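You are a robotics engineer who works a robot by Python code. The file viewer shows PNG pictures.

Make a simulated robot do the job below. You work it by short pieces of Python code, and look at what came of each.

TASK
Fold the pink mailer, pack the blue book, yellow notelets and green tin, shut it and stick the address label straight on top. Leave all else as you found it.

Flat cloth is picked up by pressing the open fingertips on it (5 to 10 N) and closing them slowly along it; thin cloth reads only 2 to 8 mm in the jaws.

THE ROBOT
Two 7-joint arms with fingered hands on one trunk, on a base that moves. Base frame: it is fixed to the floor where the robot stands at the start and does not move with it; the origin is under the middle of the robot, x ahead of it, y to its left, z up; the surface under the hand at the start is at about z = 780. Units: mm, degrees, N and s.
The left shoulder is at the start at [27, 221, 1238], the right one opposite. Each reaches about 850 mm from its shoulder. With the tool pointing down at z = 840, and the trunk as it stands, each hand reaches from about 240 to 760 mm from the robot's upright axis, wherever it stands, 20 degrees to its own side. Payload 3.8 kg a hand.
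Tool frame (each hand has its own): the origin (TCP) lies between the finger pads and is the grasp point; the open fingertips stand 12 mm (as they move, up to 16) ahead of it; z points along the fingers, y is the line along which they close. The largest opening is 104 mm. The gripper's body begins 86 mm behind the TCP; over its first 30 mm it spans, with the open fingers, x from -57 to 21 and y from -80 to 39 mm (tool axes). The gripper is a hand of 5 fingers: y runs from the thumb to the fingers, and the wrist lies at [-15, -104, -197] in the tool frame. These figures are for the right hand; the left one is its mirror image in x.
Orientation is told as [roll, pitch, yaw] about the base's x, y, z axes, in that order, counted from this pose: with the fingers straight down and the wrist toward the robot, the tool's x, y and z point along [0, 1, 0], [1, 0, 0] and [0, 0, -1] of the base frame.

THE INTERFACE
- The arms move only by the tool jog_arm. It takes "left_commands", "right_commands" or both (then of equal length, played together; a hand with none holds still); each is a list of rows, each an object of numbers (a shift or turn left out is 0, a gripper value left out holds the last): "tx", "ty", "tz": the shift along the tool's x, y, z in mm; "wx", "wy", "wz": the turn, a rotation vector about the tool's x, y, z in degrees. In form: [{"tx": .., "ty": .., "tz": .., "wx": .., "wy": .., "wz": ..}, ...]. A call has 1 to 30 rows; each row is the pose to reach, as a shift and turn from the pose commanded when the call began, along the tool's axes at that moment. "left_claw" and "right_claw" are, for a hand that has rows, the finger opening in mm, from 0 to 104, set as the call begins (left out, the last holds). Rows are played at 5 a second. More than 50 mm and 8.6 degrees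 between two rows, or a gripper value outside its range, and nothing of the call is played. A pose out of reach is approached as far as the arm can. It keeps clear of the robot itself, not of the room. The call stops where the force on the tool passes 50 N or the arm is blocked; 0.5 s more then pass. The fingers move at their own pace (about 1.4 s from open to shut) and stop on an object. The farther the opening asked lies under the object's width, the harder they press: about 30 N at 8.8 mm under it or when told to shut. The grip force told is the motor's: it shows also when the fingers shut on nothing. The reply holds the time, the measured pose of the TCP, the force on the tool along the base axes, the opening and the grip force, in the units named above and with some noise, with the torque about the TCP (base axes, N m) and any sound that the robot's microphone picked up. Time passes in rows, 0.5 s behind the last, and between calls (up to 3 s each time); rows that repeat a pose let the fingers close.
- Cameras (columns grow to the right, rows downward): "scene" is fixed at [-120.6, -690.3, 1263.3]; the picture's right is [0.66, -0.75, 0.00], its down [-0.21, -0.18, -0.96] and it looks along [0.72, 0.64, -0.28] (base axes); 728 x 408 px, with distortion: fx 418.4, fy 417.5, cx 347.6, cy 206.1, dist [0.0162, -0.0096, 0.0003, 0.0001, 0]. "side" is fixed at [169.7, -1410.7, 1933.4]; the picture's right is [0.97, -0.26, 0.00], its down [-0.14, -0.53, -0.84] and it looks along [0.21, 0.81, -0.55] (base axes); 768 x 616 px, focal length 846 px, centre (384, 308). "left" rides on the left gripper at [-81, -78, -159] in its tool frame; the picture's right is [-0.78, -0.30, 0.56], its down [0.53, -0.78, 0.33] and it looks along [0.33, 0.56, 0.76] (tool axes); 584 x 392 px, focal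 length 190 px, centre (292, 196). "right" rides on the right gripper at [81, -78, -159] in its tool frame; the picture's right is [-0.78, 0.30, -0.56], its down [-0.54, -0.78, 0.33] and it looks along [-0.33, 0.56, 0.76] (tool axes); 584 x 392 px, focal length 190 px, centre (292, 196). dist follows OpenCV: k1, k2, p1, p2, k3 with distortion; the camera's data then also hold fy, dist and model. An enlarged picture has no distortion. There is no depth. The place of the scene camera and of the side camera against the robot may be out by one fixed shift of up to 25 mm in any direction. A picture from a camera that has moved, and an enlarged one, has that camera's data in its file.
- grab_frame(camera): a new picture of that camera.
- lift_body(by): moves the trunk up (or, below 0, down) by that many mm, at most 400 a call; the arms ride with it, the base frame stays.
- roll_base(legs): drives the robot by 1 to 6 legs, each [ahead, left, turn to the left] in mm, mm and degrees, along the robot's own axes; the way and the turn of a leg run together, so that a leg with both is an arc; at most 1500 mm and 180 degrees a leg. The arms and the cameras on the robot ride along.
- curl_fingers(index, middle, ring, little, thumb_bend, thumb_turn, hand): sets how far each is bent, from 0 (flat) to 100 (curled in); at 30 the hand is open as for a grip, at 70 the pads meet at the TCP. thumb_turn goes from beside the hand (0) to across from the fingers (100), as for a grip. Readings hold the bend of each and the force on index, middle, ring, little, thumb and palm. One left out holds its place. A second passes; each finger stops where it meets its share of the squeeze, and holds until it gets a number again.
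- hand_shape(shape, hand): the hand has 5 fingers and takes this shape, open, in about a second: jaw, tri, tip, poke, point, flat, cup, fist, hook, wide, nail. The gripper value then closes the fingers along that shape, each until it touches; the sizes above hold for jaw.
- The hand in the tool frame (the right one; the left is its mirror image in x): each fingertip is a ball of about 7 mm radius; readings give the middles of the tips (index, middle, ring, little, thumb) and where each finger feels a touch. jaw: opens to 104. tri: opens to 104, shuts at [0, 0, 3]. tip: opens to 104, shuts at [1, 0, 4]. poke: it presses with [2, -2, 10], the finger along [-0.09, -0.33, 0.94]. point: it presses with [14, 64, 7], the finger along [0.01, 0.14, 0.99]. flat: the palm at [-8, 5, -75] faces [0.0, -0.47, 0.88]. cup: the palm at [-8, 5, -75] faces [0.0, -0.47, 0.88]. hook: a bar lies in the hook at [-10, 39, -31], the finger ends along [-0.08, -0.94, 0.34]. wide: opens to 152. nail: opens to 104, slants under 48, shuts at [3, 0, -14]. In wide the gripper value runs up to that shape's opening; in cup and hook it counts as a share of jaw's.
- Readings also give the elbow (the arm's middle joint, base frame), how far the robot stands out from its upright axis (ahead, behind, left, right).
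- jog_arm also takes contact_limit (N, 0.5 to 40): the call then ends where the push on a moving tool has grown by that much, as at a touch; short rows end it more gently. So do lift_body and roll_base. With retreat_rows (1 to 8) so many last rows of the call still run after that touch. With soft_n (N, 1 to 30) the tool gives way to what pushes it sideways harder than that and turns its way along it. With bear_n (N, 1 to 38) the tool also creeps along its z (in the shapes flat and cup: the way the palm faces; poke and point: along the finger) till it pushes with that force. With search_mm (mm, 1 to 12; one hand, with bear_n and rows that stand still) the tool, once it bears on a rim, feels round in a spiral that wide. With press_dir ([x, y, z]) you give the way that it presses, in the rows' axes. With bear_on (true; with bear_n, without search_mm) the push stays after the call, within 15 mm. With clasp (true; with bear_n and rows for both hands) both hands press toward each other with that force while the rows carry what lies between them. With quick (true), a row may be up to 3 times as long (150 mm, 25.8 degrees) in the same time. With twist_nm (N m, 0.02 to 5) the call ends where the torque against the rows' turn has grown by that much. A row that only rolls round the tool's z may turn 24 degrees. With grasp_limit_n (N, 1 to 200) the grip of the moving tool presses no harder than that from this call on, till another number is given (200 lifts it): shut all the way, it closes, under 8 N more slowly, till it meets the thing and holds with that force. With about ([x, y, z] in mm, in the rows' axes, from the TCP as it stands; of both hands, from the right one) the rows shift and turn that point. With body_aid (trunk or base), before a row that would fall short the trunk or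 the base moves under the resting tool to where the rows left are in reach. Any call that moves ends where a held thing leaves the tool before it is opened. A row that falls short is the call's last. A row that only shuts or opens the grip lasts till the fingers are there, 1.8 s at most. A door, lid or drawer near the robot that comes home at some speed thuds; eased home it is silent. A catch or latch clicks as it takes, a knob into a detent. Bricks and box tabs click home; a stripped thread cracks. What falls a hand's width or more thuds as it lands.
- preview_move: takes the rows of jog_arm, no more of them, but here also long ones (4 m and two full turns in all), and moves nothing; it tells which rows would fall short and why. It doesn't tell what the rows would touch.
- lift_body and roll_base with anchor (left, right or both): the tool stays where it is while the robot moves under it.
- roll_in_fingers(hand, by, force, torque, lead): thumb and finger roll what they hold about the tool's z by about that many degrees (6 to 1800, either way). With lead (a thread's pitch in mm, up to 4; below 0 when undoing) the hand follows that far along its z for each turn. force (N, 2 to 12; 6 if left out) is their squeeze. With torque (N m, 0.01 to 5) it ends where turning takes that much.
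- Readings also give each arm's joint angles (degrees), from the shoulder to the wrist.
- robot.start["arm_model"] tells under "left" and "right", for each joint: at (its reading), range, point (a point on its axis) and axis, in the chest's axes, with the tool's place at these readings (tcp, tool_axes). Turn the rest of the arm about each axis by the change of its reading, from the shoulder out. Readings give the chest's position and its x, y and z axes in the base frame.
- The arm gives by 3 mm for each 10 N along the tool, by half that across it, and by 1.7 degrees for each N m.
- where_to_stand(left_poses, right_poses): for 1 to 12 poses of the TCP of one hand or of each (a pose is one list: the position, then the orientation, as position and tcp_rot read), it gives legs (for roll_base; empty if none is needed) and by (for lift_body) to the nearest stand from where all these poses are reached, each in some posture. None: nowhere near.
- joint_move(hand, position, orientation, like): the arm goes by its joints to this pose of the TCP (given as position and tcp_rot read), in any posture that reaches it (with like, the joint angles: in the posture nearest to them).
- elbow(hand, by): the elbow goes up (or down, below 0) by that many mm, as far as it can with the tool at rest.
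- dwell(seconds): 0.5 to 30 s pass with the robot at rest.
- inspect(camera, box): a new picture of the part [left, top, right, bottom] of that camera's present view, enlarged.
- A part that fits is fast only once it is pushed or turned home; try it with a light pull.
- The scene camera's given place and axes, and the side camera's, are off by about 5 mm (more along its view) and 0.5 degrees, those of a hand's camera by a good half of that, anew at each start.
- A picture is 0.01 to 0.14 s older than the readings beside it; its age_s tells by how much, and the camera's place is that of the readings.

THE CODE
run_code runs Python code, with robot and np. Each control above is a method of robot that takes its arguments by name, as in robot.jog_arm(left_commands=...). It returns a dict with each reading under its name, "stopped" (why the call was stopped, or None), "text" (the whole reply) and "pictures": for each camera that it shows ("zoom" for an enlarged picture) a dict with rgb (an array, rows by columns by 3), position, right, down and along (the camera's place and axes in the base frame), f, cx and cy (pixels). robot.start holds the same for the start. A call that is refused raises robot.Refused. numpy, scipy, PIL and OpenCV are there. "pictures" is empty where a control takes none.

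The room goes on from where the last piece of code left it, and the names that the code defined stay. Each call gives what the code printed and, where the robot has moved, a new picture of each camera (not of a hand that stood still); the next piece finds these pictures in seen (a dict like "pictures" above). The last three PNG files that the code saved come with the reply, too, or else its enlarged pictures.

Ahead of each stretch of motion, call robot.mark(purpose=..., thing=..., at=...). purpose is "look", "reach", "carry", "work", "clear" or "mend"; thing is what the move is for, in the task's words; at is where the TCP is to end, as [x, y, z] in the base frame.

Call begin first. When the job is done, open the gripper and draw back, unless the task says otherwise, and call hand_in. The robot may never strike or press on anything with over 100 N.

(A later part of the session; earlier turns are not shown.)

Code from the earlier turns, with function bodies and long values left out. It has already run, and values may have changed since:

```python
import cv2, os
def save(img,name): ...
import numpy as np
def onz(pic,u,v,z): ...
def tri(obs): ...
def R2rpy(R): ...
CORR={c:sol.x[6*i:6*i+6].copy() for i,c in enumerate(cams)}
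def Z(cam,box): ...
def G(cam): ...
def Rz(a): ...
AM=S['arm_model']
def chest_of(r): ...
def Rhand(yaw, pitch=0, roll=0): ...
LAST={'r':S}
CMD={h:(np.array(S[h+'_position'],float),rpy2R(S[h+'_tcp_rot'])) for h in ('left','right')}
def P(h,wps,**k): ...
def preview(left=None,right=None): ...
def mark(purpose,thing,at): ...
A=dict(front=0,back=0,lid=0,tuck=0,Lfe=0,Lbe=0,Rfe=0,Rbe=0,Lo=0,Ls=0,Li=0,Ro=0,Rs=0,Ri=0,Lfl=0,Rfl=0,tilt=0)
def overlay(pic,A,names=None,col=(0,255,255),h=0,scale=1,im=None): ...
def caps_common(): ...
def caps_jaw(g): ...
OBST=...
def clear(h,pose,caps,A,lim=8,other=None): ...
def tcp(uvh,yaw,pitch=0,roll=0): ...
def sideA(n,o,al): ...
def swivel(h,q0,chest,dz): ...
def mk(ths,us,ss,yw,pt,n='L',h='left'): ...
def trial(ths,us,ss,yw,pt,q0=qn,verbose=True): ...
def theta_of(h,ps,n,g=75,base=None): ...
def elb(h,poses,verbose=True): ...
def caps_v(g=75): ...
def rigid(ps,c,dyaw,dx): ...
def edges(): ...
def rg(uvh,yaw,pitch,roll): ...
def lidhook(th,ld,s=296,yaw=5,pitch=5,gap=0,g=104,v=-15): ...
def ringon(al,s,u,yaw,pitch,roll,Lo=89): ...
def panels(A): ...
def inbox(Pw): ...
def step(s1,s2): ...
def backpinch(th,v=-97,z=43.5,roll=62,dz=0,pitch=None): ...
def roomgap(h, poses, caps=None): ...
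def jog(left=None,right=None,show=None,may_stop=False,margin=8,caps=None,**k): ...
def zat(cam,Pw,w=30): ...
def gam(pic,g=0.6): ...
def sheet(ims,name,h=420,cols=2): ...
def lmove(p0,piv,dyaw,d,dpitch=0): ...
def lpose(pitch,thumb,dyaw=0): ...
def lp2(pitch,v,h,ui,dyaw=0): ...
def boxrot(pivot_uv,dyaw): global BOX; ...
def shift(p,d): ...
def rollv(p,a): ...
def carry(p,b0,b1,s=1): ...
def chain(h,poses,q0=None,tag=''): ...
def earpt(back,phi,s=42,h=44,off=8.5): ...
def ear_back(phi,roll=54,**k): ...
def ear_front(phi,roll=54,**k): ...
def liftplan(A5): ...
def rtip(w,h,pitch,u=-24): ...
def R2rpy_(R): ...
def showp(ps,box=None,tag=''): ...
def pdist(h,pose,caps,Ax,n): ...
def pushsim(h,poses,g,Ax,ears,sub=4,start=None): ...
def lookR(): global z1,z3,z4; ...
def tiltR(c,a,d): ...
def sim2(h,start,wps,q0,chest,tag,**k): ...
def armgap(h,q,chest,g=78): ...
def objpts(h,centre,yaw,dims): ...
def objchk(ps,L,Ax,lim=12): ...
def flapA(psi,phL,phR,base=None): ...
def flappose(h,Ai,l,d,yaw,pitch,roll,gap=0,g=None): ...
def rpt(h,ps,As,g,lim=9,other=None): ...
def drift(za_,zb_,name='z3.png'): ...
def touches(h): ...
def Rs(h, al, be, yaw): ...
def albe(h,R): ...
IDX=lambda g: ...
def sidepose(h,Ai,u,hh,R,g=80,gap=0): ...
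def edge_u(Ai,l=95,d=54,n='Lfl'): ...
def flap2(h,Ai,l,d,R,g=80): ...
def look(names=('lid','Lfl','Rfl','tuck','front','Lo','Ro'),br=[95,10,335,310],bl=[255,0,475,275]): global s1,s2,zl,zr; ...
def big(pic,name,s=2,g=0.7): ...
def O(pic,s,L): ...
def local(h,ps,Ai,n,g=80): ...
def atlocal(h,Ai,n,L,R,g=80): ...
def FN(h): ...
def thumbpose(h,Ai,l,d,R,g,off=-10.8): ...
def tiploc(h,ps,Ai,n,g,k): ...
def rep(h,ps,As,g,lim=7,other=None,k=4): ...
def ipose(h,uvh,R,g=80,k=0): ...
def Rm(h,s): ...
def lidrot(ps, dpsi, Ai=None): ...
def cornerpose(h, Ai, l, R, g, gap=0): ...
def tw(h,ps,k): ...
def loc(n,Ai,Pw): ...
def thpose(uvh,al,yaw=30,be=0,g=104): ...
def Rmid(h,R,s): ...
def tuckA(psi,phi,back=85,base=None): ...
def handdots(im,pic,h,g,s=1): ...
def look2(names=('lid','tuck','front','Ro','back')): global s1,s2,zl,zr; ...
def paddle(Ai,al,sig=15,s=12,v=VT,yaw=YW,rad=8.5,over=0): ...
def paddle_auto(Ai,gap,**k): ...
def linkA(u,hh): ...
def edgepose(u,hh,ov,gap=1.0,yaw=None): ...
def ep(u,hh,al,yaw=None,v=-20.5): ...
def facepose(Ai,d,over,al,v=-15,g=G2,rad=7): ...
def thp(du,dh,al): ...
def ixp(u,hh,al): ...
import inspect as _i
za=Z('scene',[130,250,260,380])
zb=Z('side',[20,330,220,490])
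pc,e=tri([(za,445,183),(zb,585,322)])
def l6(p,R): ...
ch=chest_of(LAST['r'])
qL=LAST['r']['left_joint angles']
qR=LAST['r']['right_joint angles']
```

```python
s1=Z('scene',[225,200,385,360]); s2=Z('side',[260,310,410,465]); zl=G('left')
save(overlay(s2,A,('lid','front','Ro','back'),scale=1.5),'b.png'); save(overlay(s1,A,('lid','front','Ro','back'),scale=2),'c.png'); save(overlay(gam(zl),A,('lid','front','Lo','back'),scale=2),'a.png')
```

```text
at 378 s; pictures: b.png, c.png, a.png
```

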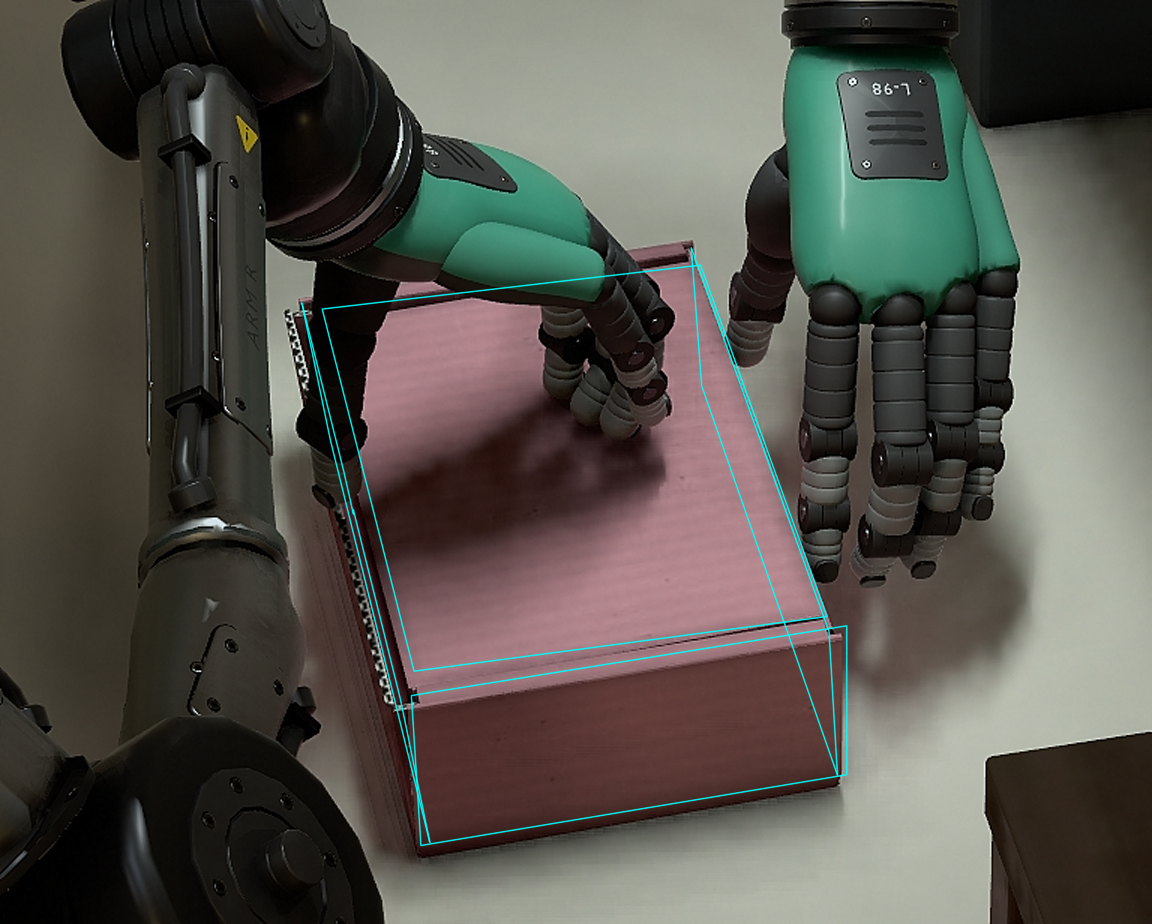

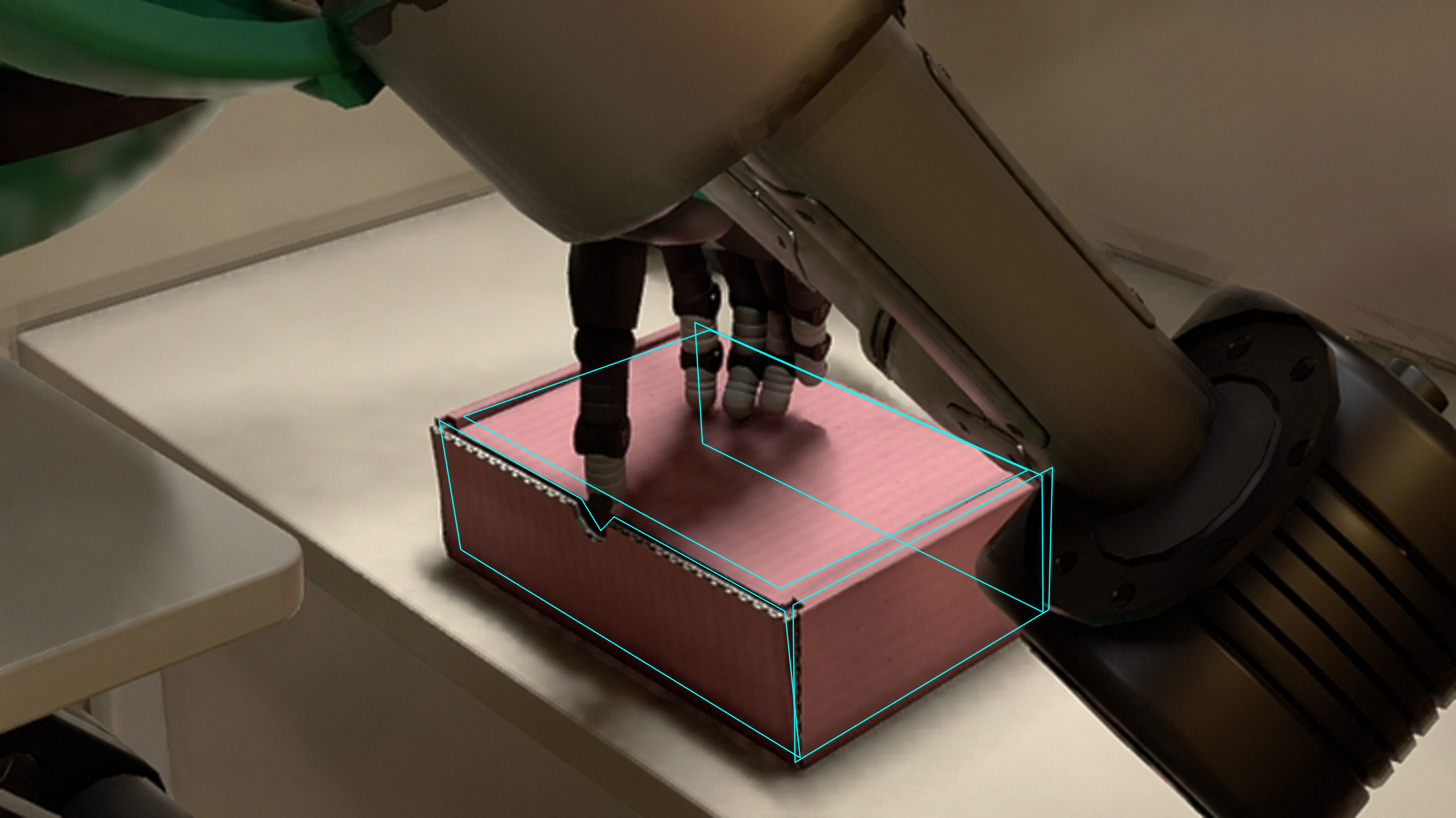

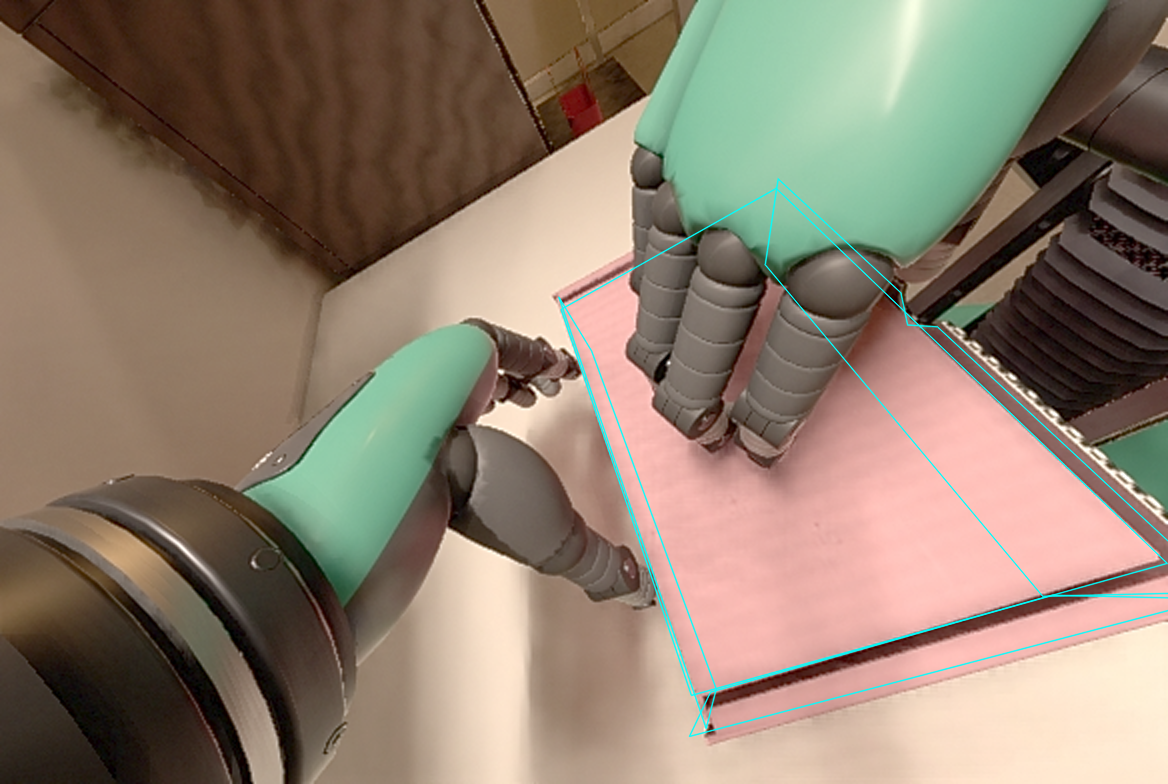

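```python
BOX=dict(c=np.array([406.,-113.]),yaw=-0.7)
Rg=Rhand(-1.2,-60)
wl=[(np.array([495,-105,843.]),CMD['left'][1]),(np.array([520,20,888.]),Rhand(-55,-20,-6)),(np.array([535,150,872.]),Rhand(-10,-52)),(np.array([545,180,860.]),Rg)]
pl,q=sim2('left',CMD['left'],wl,qL,ch,'L',v=32,w=6.5,blend=40)
wr=[(CMD['right'][0]+[0,-4,22],CMD['right'][1]),tcp((30,-100,120),75)]
pr,q=sim2('right',CMD['right'],wr,qR,ch,'R',n=12,blend=15)
pr=pr+[pr[-1]]*(len(pl)-len(pr))
print(roomgap('left',pl,caps_jaw(104))); print(roomgap('right',pr,caps_jaw(78)))
rep('left',pl,[A]*len(pl),104,lim=15,other=[('right',p,caps_jaw(78)) for p in pr])
rep('right',pr[:12],[A]*12,[78,70,62,55,50,45,45,45,45,45,45,45],lim=15)
preview(left=pl,right=pr);
```

```text
L 19 elbow [ 11.  39. 942.] [ 243.  219. 1022.] end [ 45.  39. 942.] q [  -4.   -6.   29.   92.  113.  -35. -115.] margin [ 54.  17. 110.  40.  51.  29.  57.] err 0.0 step 12.0
R 12 elbow [ 229. -586. 1012.] [ 232. -479. 1101.] end [ 229. -586. 1101.] q [ 51.  49. -65. 114.  73. -57. -18.] margin [104.  47.  74.  20.  91.  29. 114.] err 0.0 step 10.0
{'cab': (353.3, 'middle1', 0), 'shelf': (43.3, 'wrist', 0), 'wallL': (81.4, 'elbow', 7), 'wallB': (163.1, 'wmotor', 0), 'disp': (45.4, 'middletip', 18), 'table': (38.5, 'wmotor', 18)}
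{'cab': (92.4, 'forearm', 18), 'shelf': (84.3, 'wmotor', 11), 'wallL': (418.6, 'cam', 0), 'wallB': (286.7, 'little1', 11), 'disp': (259.6, 'index1', 0), 'table': (160.8, 'palm', 0)}
0 th [84. 71. 57.] ix [ 84. -48.  56.] {'thumbtip|back': 7.3, 'indextip|back': 9.1, 'thumbtip|lid': 9.4, 'indextip|lid': 11.1, 'index2|back': 11.2, 'index2|lid': 12.2}
1 th [84. 92. 62.] ix [ 95. -27.  68.] {'thumbtip|back': 7.7, 'thumbtip|lid': 9.2, 'thumbtip|Li': 10.9, 'thumbtip|Lo': 11.2, 'thumbtip|Ls': 11.6, 'thumbtip|Lfl': 12.3}
2 th [ 82. 110.  66.] ix [105.  -7.  78.] {'thumbtip|Lo': 4.1, 'thumbtip|Ls': 7.4, 'thumbtip|back': 7.7, 'thumbtip|Li': 9.0, 'thumbtip|Lbe': 9.4, 'thumbtip|lid': 12.9}
3 th [ 81. 127.  69.] ix [114.  14.  88.] {'thumbtip|Lo': 14.2}
4 th [ 80. 144.  73.] ix [122.  36.  99.] {}
5 th [ 80. 160.  76.] ix [131.  58. 108.] {}
6 th [ 79. 174.  76.] ix [138.  78. 115.] {}
7 th [ 79. 187.  75.] ix [144.  98. 120.] {}
8 th [ 78. 199.  71.] ix [149. 117. 123.] {}
9 th [ 78. 209.  67.] ix [153. 136. 125.] {}
10 th [ 79. 219.  62.] ix [156. 154. 126.] {}
11 th [ 80. 229.  58.] ix [159. 173. 128.] {}
12 th [ 82. 239.  53.] ix [161. 192. 129.] {}
13 th [ 85. 248.  48.] ix [162. 211. 130.] {}
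14 th [ 88. 259.  44.] ix [164. 230. 131.] {}
15 th [ 92. 269.  39.] ix [165. 249. 131.] {}
16 th [ 99. 281.  32.] ix [166. 268. 129.] {}
17 th [105. 290.  26.] ix [168. 282. 127.] {}
18 th [108. 295.  23.] ix [168. 288. 125.] {}
0 th [-79. -14.  90.] ix [ 4. 28. 84.] {'middletip|lid': 12.0, 'indextip|lid': 12.4}
1 th [-67. -27. 100.] ix [ 5. 18. 95.] {}
2 th [-55. -39. 102.] ix [ 6.  9. 98.] {}
3 th [-44. -50. 104.] ix [  7.  -1. 101.] {}
4 th [-34. -61. 106.] ix [  9. -11. 103.] {}
5 th [-23. -71. 107.] ix [ 12. -22. 105.] {}
6 th [-14. -83. 109.] ix [ 16. -31. 107.] {}
7 th [ -6. -95. 111.] ix [ 20. -40. 109.] {}
8 th [   3. -106.  113.] ix [ 24. -50. 112.] {}
9 th [  12. -118.  115.] ix [ 28. -59. 114.] {}
10 th [  19. -126.  116.] ix [ 30. -66. 115.] {}
11 th [  22. -129.  117.] ix [ 32. -70. 116.] {}
preview: every row is in reach
left fingertips at the last pose, as now bent (base frame): [[577.0, 173.0, 910.0], [578.0, 190.0, 910.0], [575.0, 206.0, 913.0], [558.0, 222.0, 919.0], [517.0, 179.0, 808.0]]
right fingertips at the last pose, as now bent (base frame): [[442.0, -167.0, 900.0], [458.0, -172.0, 900.0], [474.0, -175.0, 904.0], [489.0, -180.0, 918.0], [423.0, -258.0, 901.0]]
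at 378 s; pictures: scene, side
```

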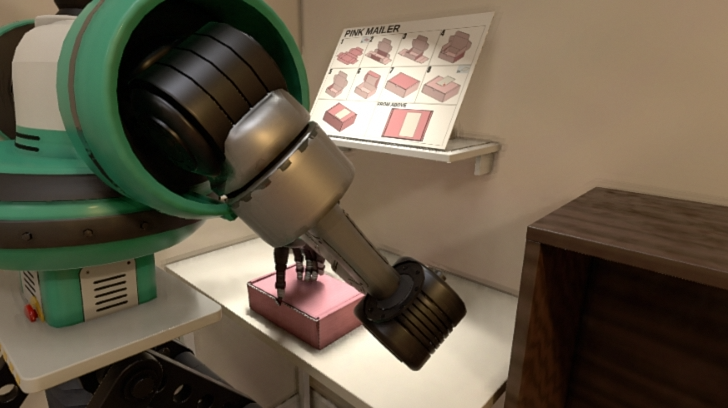

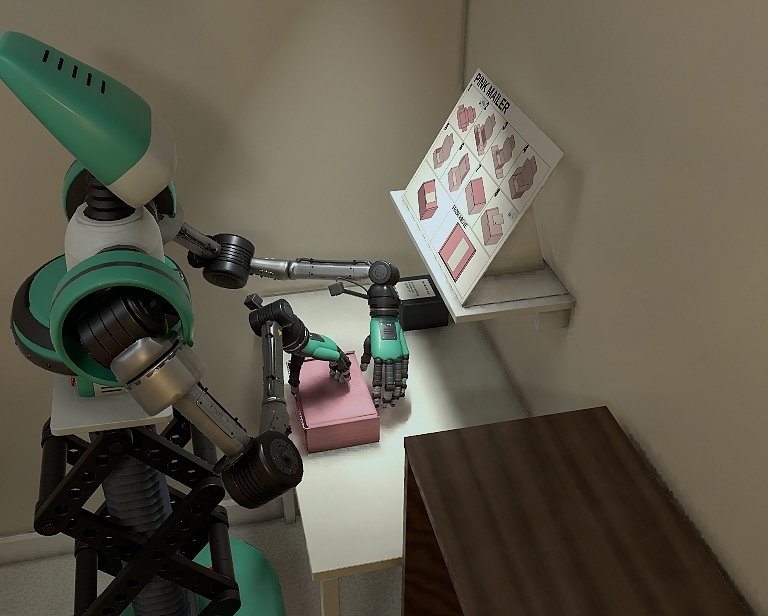

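```python
wl=[(np.array([503,-102,846.]),CMD['left'][1]),(np.array([529,20,892.]),Rhand(-56,-20,-6)),(np.array([538,150,872.]),Rhand(-10,-52)),(np.array([545,180,860.]),Rg)]
pl,q=sim2('left',CMD['left'],wl,qL,ch,'L',v=32,w=6.5,blend=40)
pr=P('right',wr,n=12,blend=15); pr=pr+[pr[-1]]*(len(pl)-len(pr))
g=roomgap('left',pl,caps_jaw(104)); print(g)
worst=min(min(list(clear('left',p,caps_jaw(104),A,30).values())+[99]) for p in pl); print('least gap',worst)
assert worst>8
mark('reach','address label',pl[-1][0])
r=jog(left=pl,right=pr,right_claw=48,may_stop=True)
print(r['text'])
```

```text
L 19 elbow [ 15.  38. 942.] [ 249.  217. 1025.] end [ 45.  38. 942.] q [  -4.   -6.   30.   92.  113.  -35. -115.] margin [ 55.  17. 110.  41.  51.  28.  57.] err 0.0 step 12.0
{'cab': (350.5, 'middle1', 0), 'shelf': (37.6, 'wrist', 1), 'wallL': (83.4, 'elbow', 7), 'wallB': (157.2, 'wmotor', 0), 'disp': (45.4, 'middletip', 18), 'table': (38.5, 'wmotor', 18)}
least gap 11.5
t 383.0 stopped: None
  left p [544.2, 179.9, 860.1] uvh [134.6 294.6  76.5] rot [0.4, -60.0, -1.6] F [0.7, 0.3, -0.3] gap 101.7 grip 0.1 ff [0.0, 0.0, 0.0, 0.1, 0.1, 0.0] q [-6, -3, 26, 92, 120, -32, -118]
  right p [434.9, -211.7, 904.4] uvh [ 30.1 -98.3 120.8] rot [0.0, 0.2, 74.3] F [0.1, -0.3, -0.3] gap 48.0 grip 0.0 ff [0.0, 0.1, 0.0, 0.1, 0.0, 0.0] q [52, 49, -66, 114, 73, -57, -18]
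  | left joints allow a turn about the tool's z of: [310.0, -10.0]
  | right joints allow a turn about the tool's z of: [160.0, -170.0]
  | stops so far: 2
t: 383.0
left_position: [544.2, 179.9, 860.1]
left_tcp_rot: [0.4, -60.0, -1.6]
left_force: [0.7, 0.3, -0.3]
left_wrist_torque: [0.0, 0.03, 0.02]
left_finger_gap: 101.7
left_gripper_force: 0.1
left_shape: jaw
left_bend: [30.0, 30.0, 30.0, 30.0, 32.0, 97.0]
left_finger forces: [0.0, 0.0, 0.0, 0.1, 0.1, 0.0]
left_fingertips: [[-7.5, 59.3, 3.4], [10.6, 59.0, 4.2], [27.0, 59.9, 0.3], [42.0, 56.8, -19.0], [-1.0, -59.5, 2.4]]
left_joint angles: [-6.3, -2.7, 25.8, 91.9, 119.6, -31.6, -118.2]
left_elbow: [35.1, 53.1, 941.1]
right_position: [434.9, -211.7, 904.4]
right_tcp_rot: [0.0, 0.2, 74.3]
right_force: [0.1, -0.3, -0.3]
right_wrist_torque: [0.0, 0.01, 0.03]
right_finger_gap: 48.0
right_gripper_force: 0.0
right_shape: jaw
right_bend: [51.0, 52.0, 51.0, 52.0, 53.0, 100.0]
right_finger forces: [0.0, 0.1, 0.0, 0.1, 0.0, 0.0]
right_fingertips: [[5.8, 31.5, 3.5], [-11.3, 30.7, 3.2], [-26.4, 32.1, 0.0], [-43.1, 34.6, -12.1], [0.1, -32.0, 3.0]]
right_joint angles: [51.5, 48.6, -65.8, 113.9, 72.9, -56.9, -17.9]
right_elbow: [230.8, -583.8, 1102.8]
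left joints allow a turn about the tool's z of: [310.0, -10.0]
right joints allow a turn about the tool's z of: [160.0, -170.0]
trunk travel left (down, up): [-308.0, 148.0]
robot x, y, heading: [31.8, -160.8, 0.4]
stands out: [557.0, 389.0, 413.0, 496.0]
chest position: [20.2, -164.5, 1237.2]
chest axes: [[0.9982, 0.008, -0.0591], [-0.008, 1.0, 0.0], [0.0591, 0.0005, 0.9983]]
stops so far: 2
at 383 s; pictures: scene, right, left, side
```

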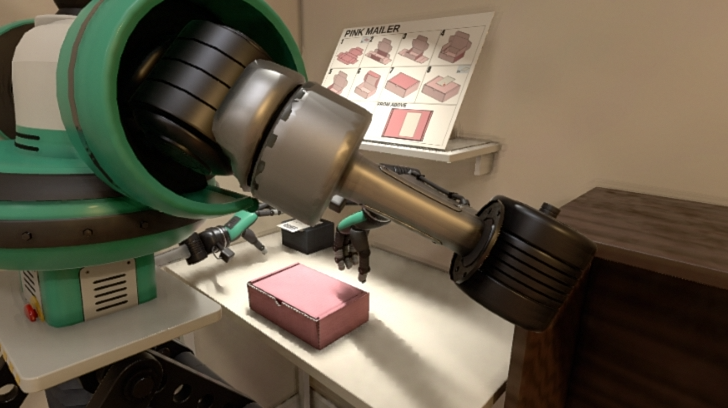

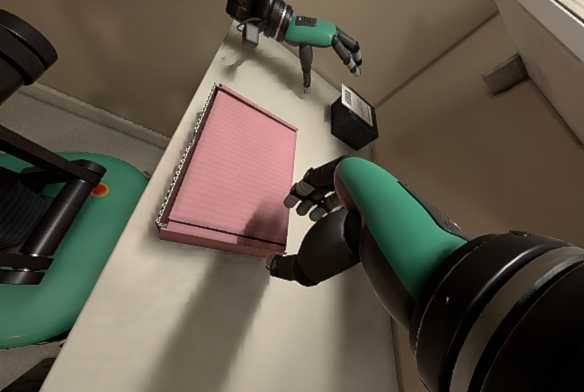

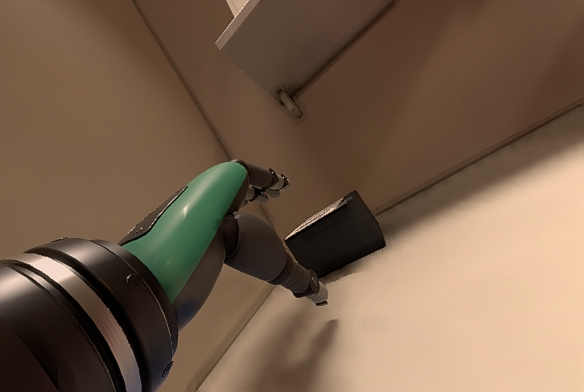

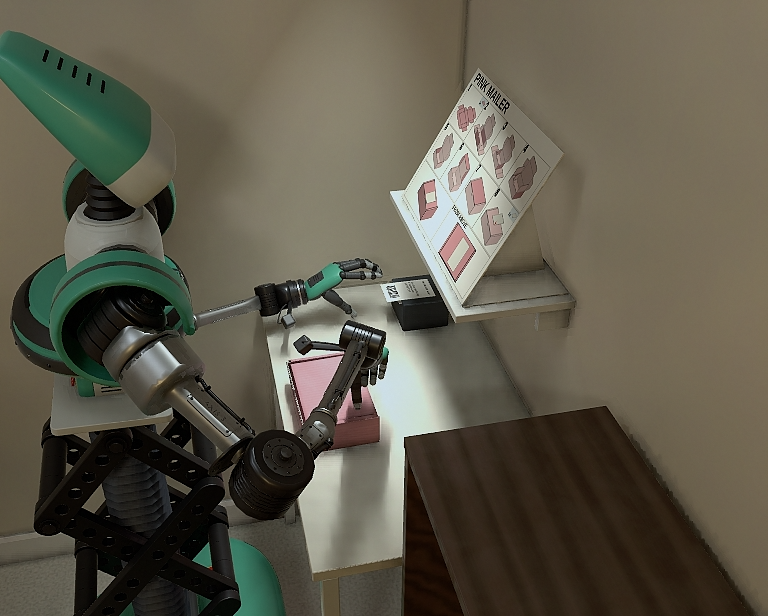

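```python
la=Z('side',[365,255,465,335]); lb=Z('left',[270,175,390,255]); lc=Z('right',[315,70,405,160]); ld=Z('scene',[255,195,355,265])
save(gam(la,0.7)['rgb'],'a.png'); save(gam(lb)['rgb'],'b.png'); save(np.vstack([cv2.resize(gam(x)['rgb'],None,fx=1,fy=1) for x in (lc,)]),'c.png')
print([x['rgb'].shape for x in (la,lb,lc,ld)])
```

```text
[(616, 768, 3), (392, 584, 3), (392, 584, 3), (409, 728, 3)]
at 383 s; pictures: a.png, b.png, c.png
```

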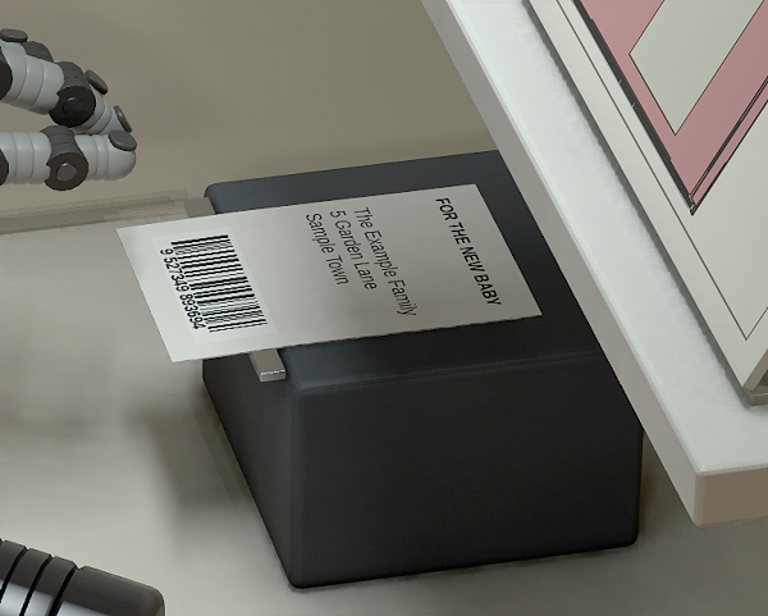

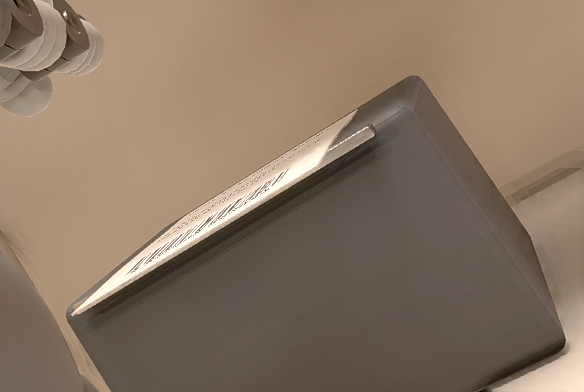

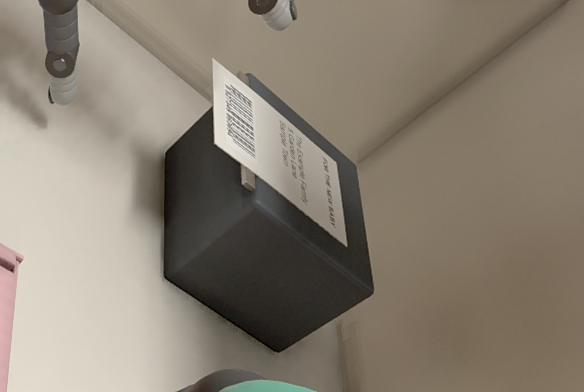

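```python
save(cv2.resize(gam(ld)['rgb'],None,fx=1.5,fy=1.5),'a.png')
NL=tri([(la,116,228),(lb,72,315),(lc,212,58)]); NR=tri([(la,172,362),(lb,315,169),(lc,215,145)]); FR=tri([(la,542,315),(lb,358,108),(lc,348,247)]); FL=tri([(la,476,184),(lc,336,157)])
for n,x in zip(('NL','NR','FR','FL'),(NL,NR,FR,FL)): print(n,x[0].round(1),x[1])
print('bar',tri([(la,260,374),(lb,372,126),(lc,243,181)]))
for n,x in (('NL',[(lb,72,315),(lc,212,58)]),('NR',[(lb,315,169),(lc,215,145)]),('NL',[(lb,72,315),(la,116,228)]),('NR',[(lb,315,169),(la,172,362)])): print(n,tri(x))
z=855
print([onz(la,*p,z).round(1) for p in ((116,228),(172,362),(542,315),(476,184),(260,374))])
```

```text
NL [589.3 219.  853.7] [0.7, 0.6, 0.5]
NR [587.6 143.6 853.3] [1.1, 0.3, 1.2]
FR [700.9 139.  854.9] [0.9, 0.6, 1.2]
FL [702.1 216.4 855.6] [1.4, 1.4]
bar (array([609.85552063, 129.99134717, 853.6190083 ]), [0.8, 0.6, 0.2])
NL (array([590.0888194 , 219.32593898, 853.38387154]), [0.3, 0.3])
NR (array([589.23596108, 144.02630646, 852.83430079]), [0.2, 0.2])
NL (array([588.97526784, 218.99926859, 853.65656443]), [0.6, 0.6])
NR (array([586.63700689, 143.81292106, 853.4232221 ]), [0.3, 0.3])
[array([588.5, 218. , 855. ]), array([586.1, 142. , 855. ]), array([699.9, 139.1, 855. ]), array([702.5, 215. , 855. ]), array([609.6, 129.4, 855. ])]
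at 383 s; pictures: a.png
```

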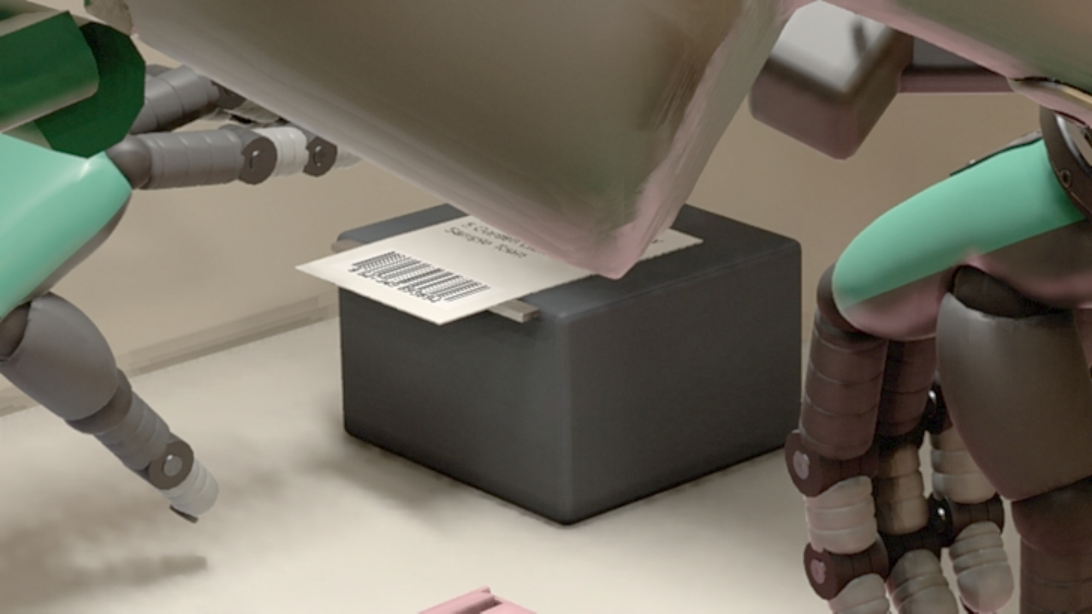

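```python
mark('reach','address label',(602,181,855.5))
r=robot.hand_shape(shape='tri',hand='left'); LAST['r']=r
print(r['left_fingertips'],r['left_bend'],r['left_position'],r['left_tcp_rot'],r['stopped'])
```

```text
[[-7.9, 56.4, 2.9], [9.2, 59.6, 3.7], [25.0, -8.8, -50.9], [37.3, -8.8, -57.6], [-0.1, -58.4, 1.8]] [31.0, 30.0, 92.0, 93.0, 33.0, 97.0] [544.2, 180.0, 860.1] [0.4, -60.0, -1.6] None
at 384 s; pictures: scene, left, side
```

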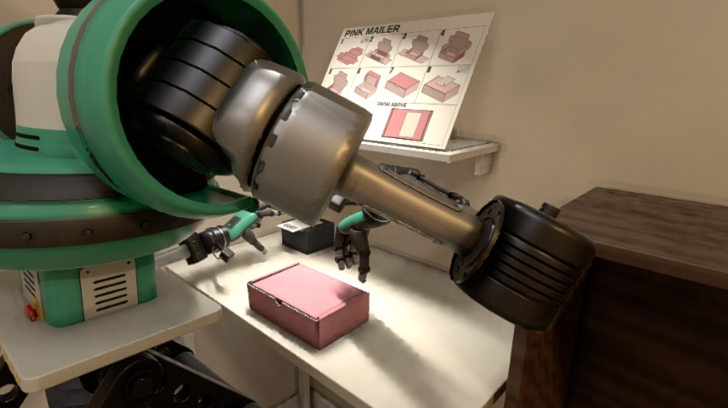

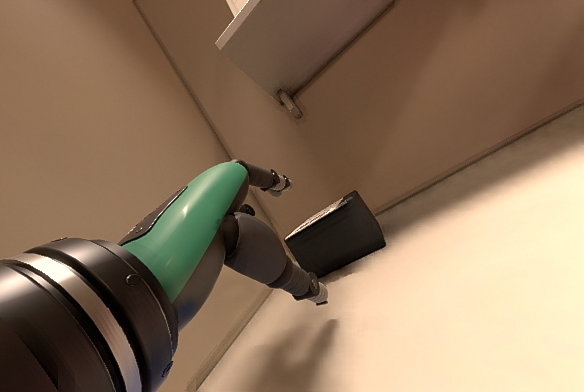

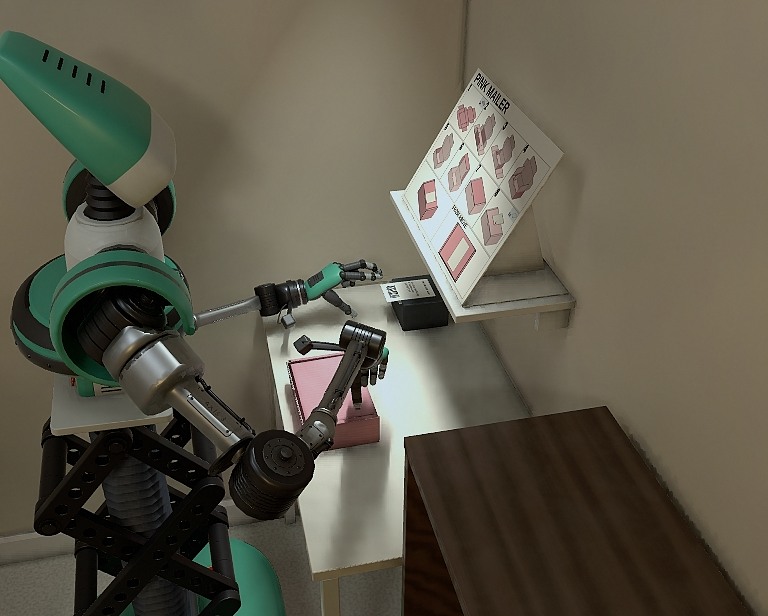

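```python
OBST['disp']=((617,118,780),(745,245,855))
def caps_tri(g):
    return [c for c in caps_jaw(g) if not c[0].startswith(('ring','little'))]+[('ring',(-27,10,-40),(-25,-9,-51),9),('little',(-42,8,-48),(-37,-9,-58),9)]
Rg=Rhand(-1.4,-62,-0.3)
goal=(np.array([602.6,181.2,855.3]),Rg)
pl=P('left',[goal],n=8,blend=0)
print(roomgap('left',pl,caps_tri(26)))
mark('reach','address label',goal[0])
r=jog(left=pl,left_claw=26,grasp_limit_n=10,caps=caps_tri(26),margin=2,may_stop=True)
print(r['left_fingertips'])
la=Z('side',[345,245,445,325]); lb=Z('left',[220,160,370,260]); lc=Z('right',[300,55,390,145]); ld=Z('scene',[245,195,345,265])
save(gam(la,0.7)['rgb'],'a.png'); big(lb,'b.png',1.6,0.6); sheet([gam(lc)['rgb'],gam(ld)['rgb']],'c.png',h=500)
```

```text
{'cab': (599.3, 'elbow', 7), 'shelf': (183.9, 'palm', 7), 'wallL': (91.4, 'wmotor', 7), 'wallB': (161.9, 'middletip', 7), 'disp': (8.9, 'middletip', 7), 'table': (25.9, 'wmotor', 7)}
t 385.9 stopped: None
  left p [603.4, 180.4, 855.3] uvh [193.8 295.8  71.7] rot [-0.9, -61.8, -0.8] F [0.0, -0.9, -1.0] gap 27.0 grip 0.1 ff [0.1, 0.0, 0.0, 0.0, 0.0, 0.0] q [5, 0, 25, 79, 124, -33, -125]
  | left joints allow a turn about the tool's z of: [320.0, -40.0]
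  | stops so far: 2
[[-8.7, 19.6, 4.1], [8.2, 18.5, 3.8], [25.2, -7.1, -55.4], [37.0, -8.3, -61.4], [0.0, -19.9, 2.7]]
at 386 s; pictures: scene, left, side, a.png, b.png, c.png
```

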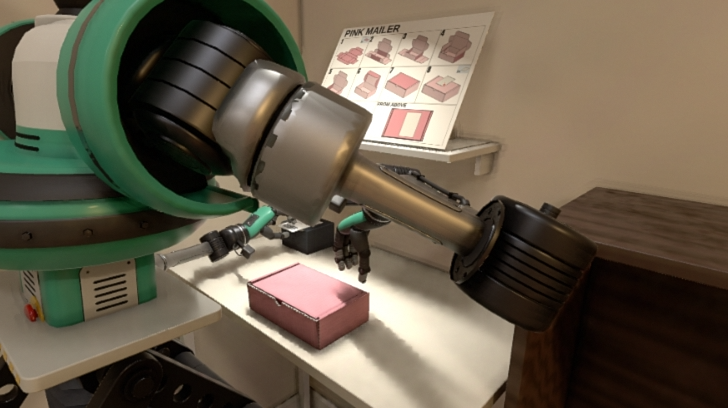

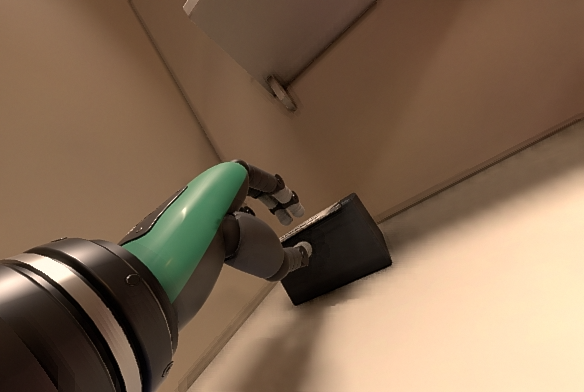

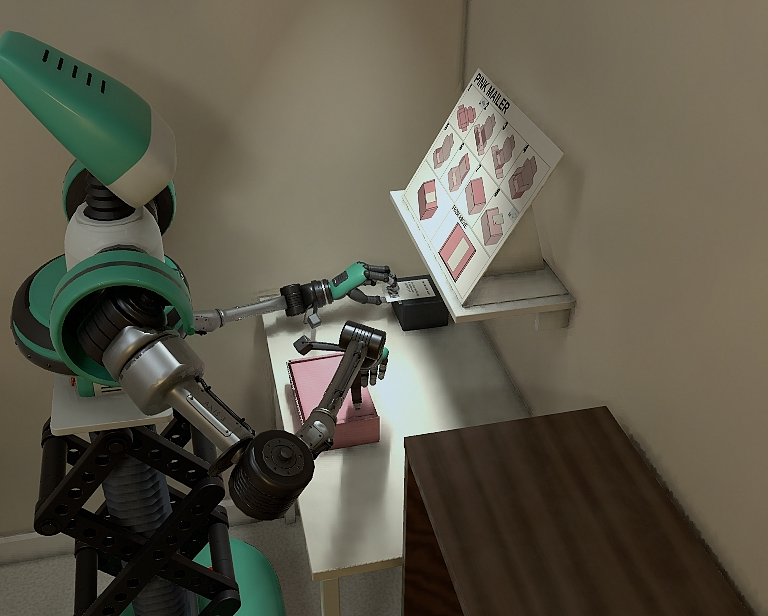

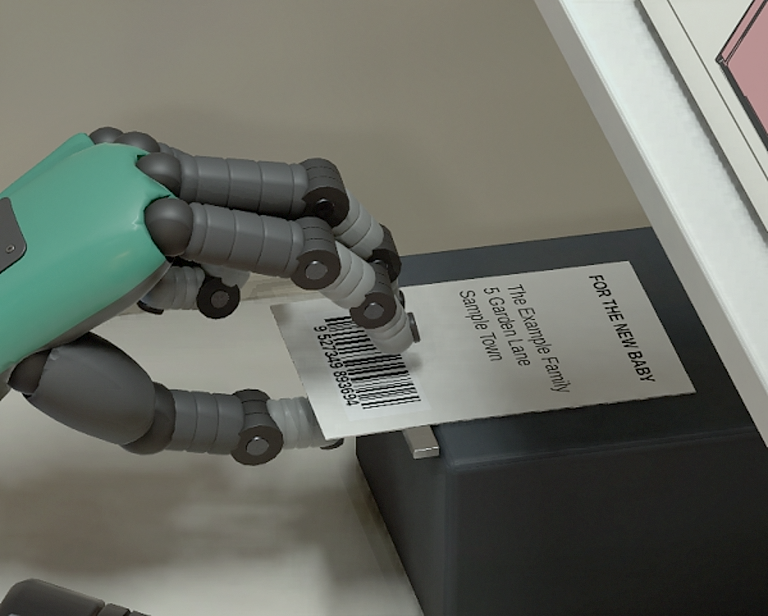

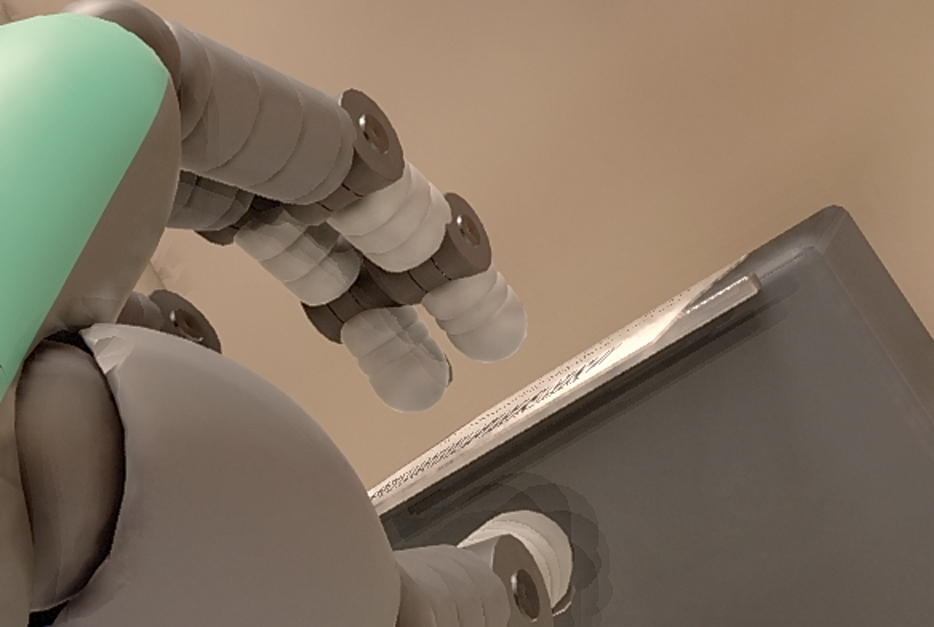

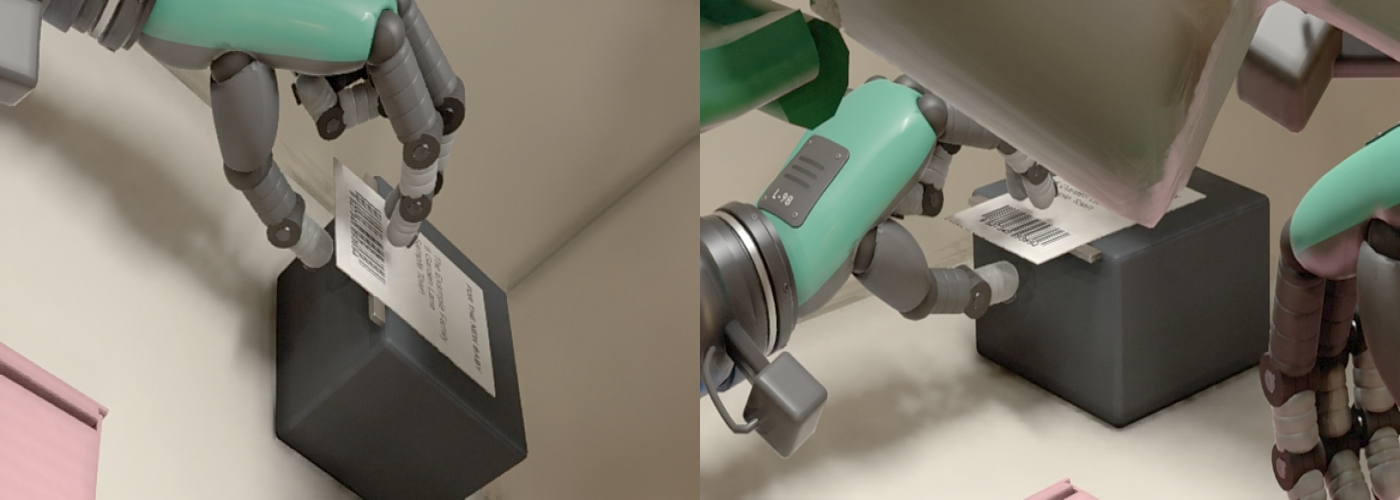

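```python
mark('reach','address label',goal[0])
r=jog(left=[CMD['left']],left_claw=0,grasp_limit_n=10,caps=caps_tri(4),margin=0,may_stop=True)
print(r['left_fingertips'],r.get('left_touch'))
def lookL():
    global la,lb,lc,ld
    la=Z('side',[345,245,445,325]); lb=Z('left',[220,160,370,260]); lc=Z('right',[300,55,390,145]); ld=Z('scene',[245,195,345,265])
    save(gam(la,0.7)['rgb'],'a.png'); big(lb,'b.png',1.6,0.6); sheet([gam(lc)['rgb'],gam(ld)['rgb']],'c.png',h=500)
lookL()
```

```text
t 387.6 stopped: None
  left p [603.1, 180.9, 855.1] uvh [193.5 296.3  71.5] rot [-1.0, -61.9, -0.8] F [-1.1, 0.7, 2.7] gap 1.9 grip 9.9 ff [4.3, 1.5, 0.1, 0.1, 2.9, 0.0] q [5, 0, 25, 79, 124, -33, -125]
  | left joints allow a turn about the tool's z of: [320.0, -40.0]
  | stops so far: 2
[[-9.0, 8.3, 4.1], [8.6, 9.0, 4.2], [25.5, -6.5, -55.5], [36.5, -9.0, -62.2], [0.4, -6.2, 1.7]] [[-9.3, 4.5, 6.2], [9.0, 4.2, 5.6], None, None, [-0.2, -4.3, -8.6]]
at 388 s; pictures: scene, left, side, a.png, b.png, c.png
```

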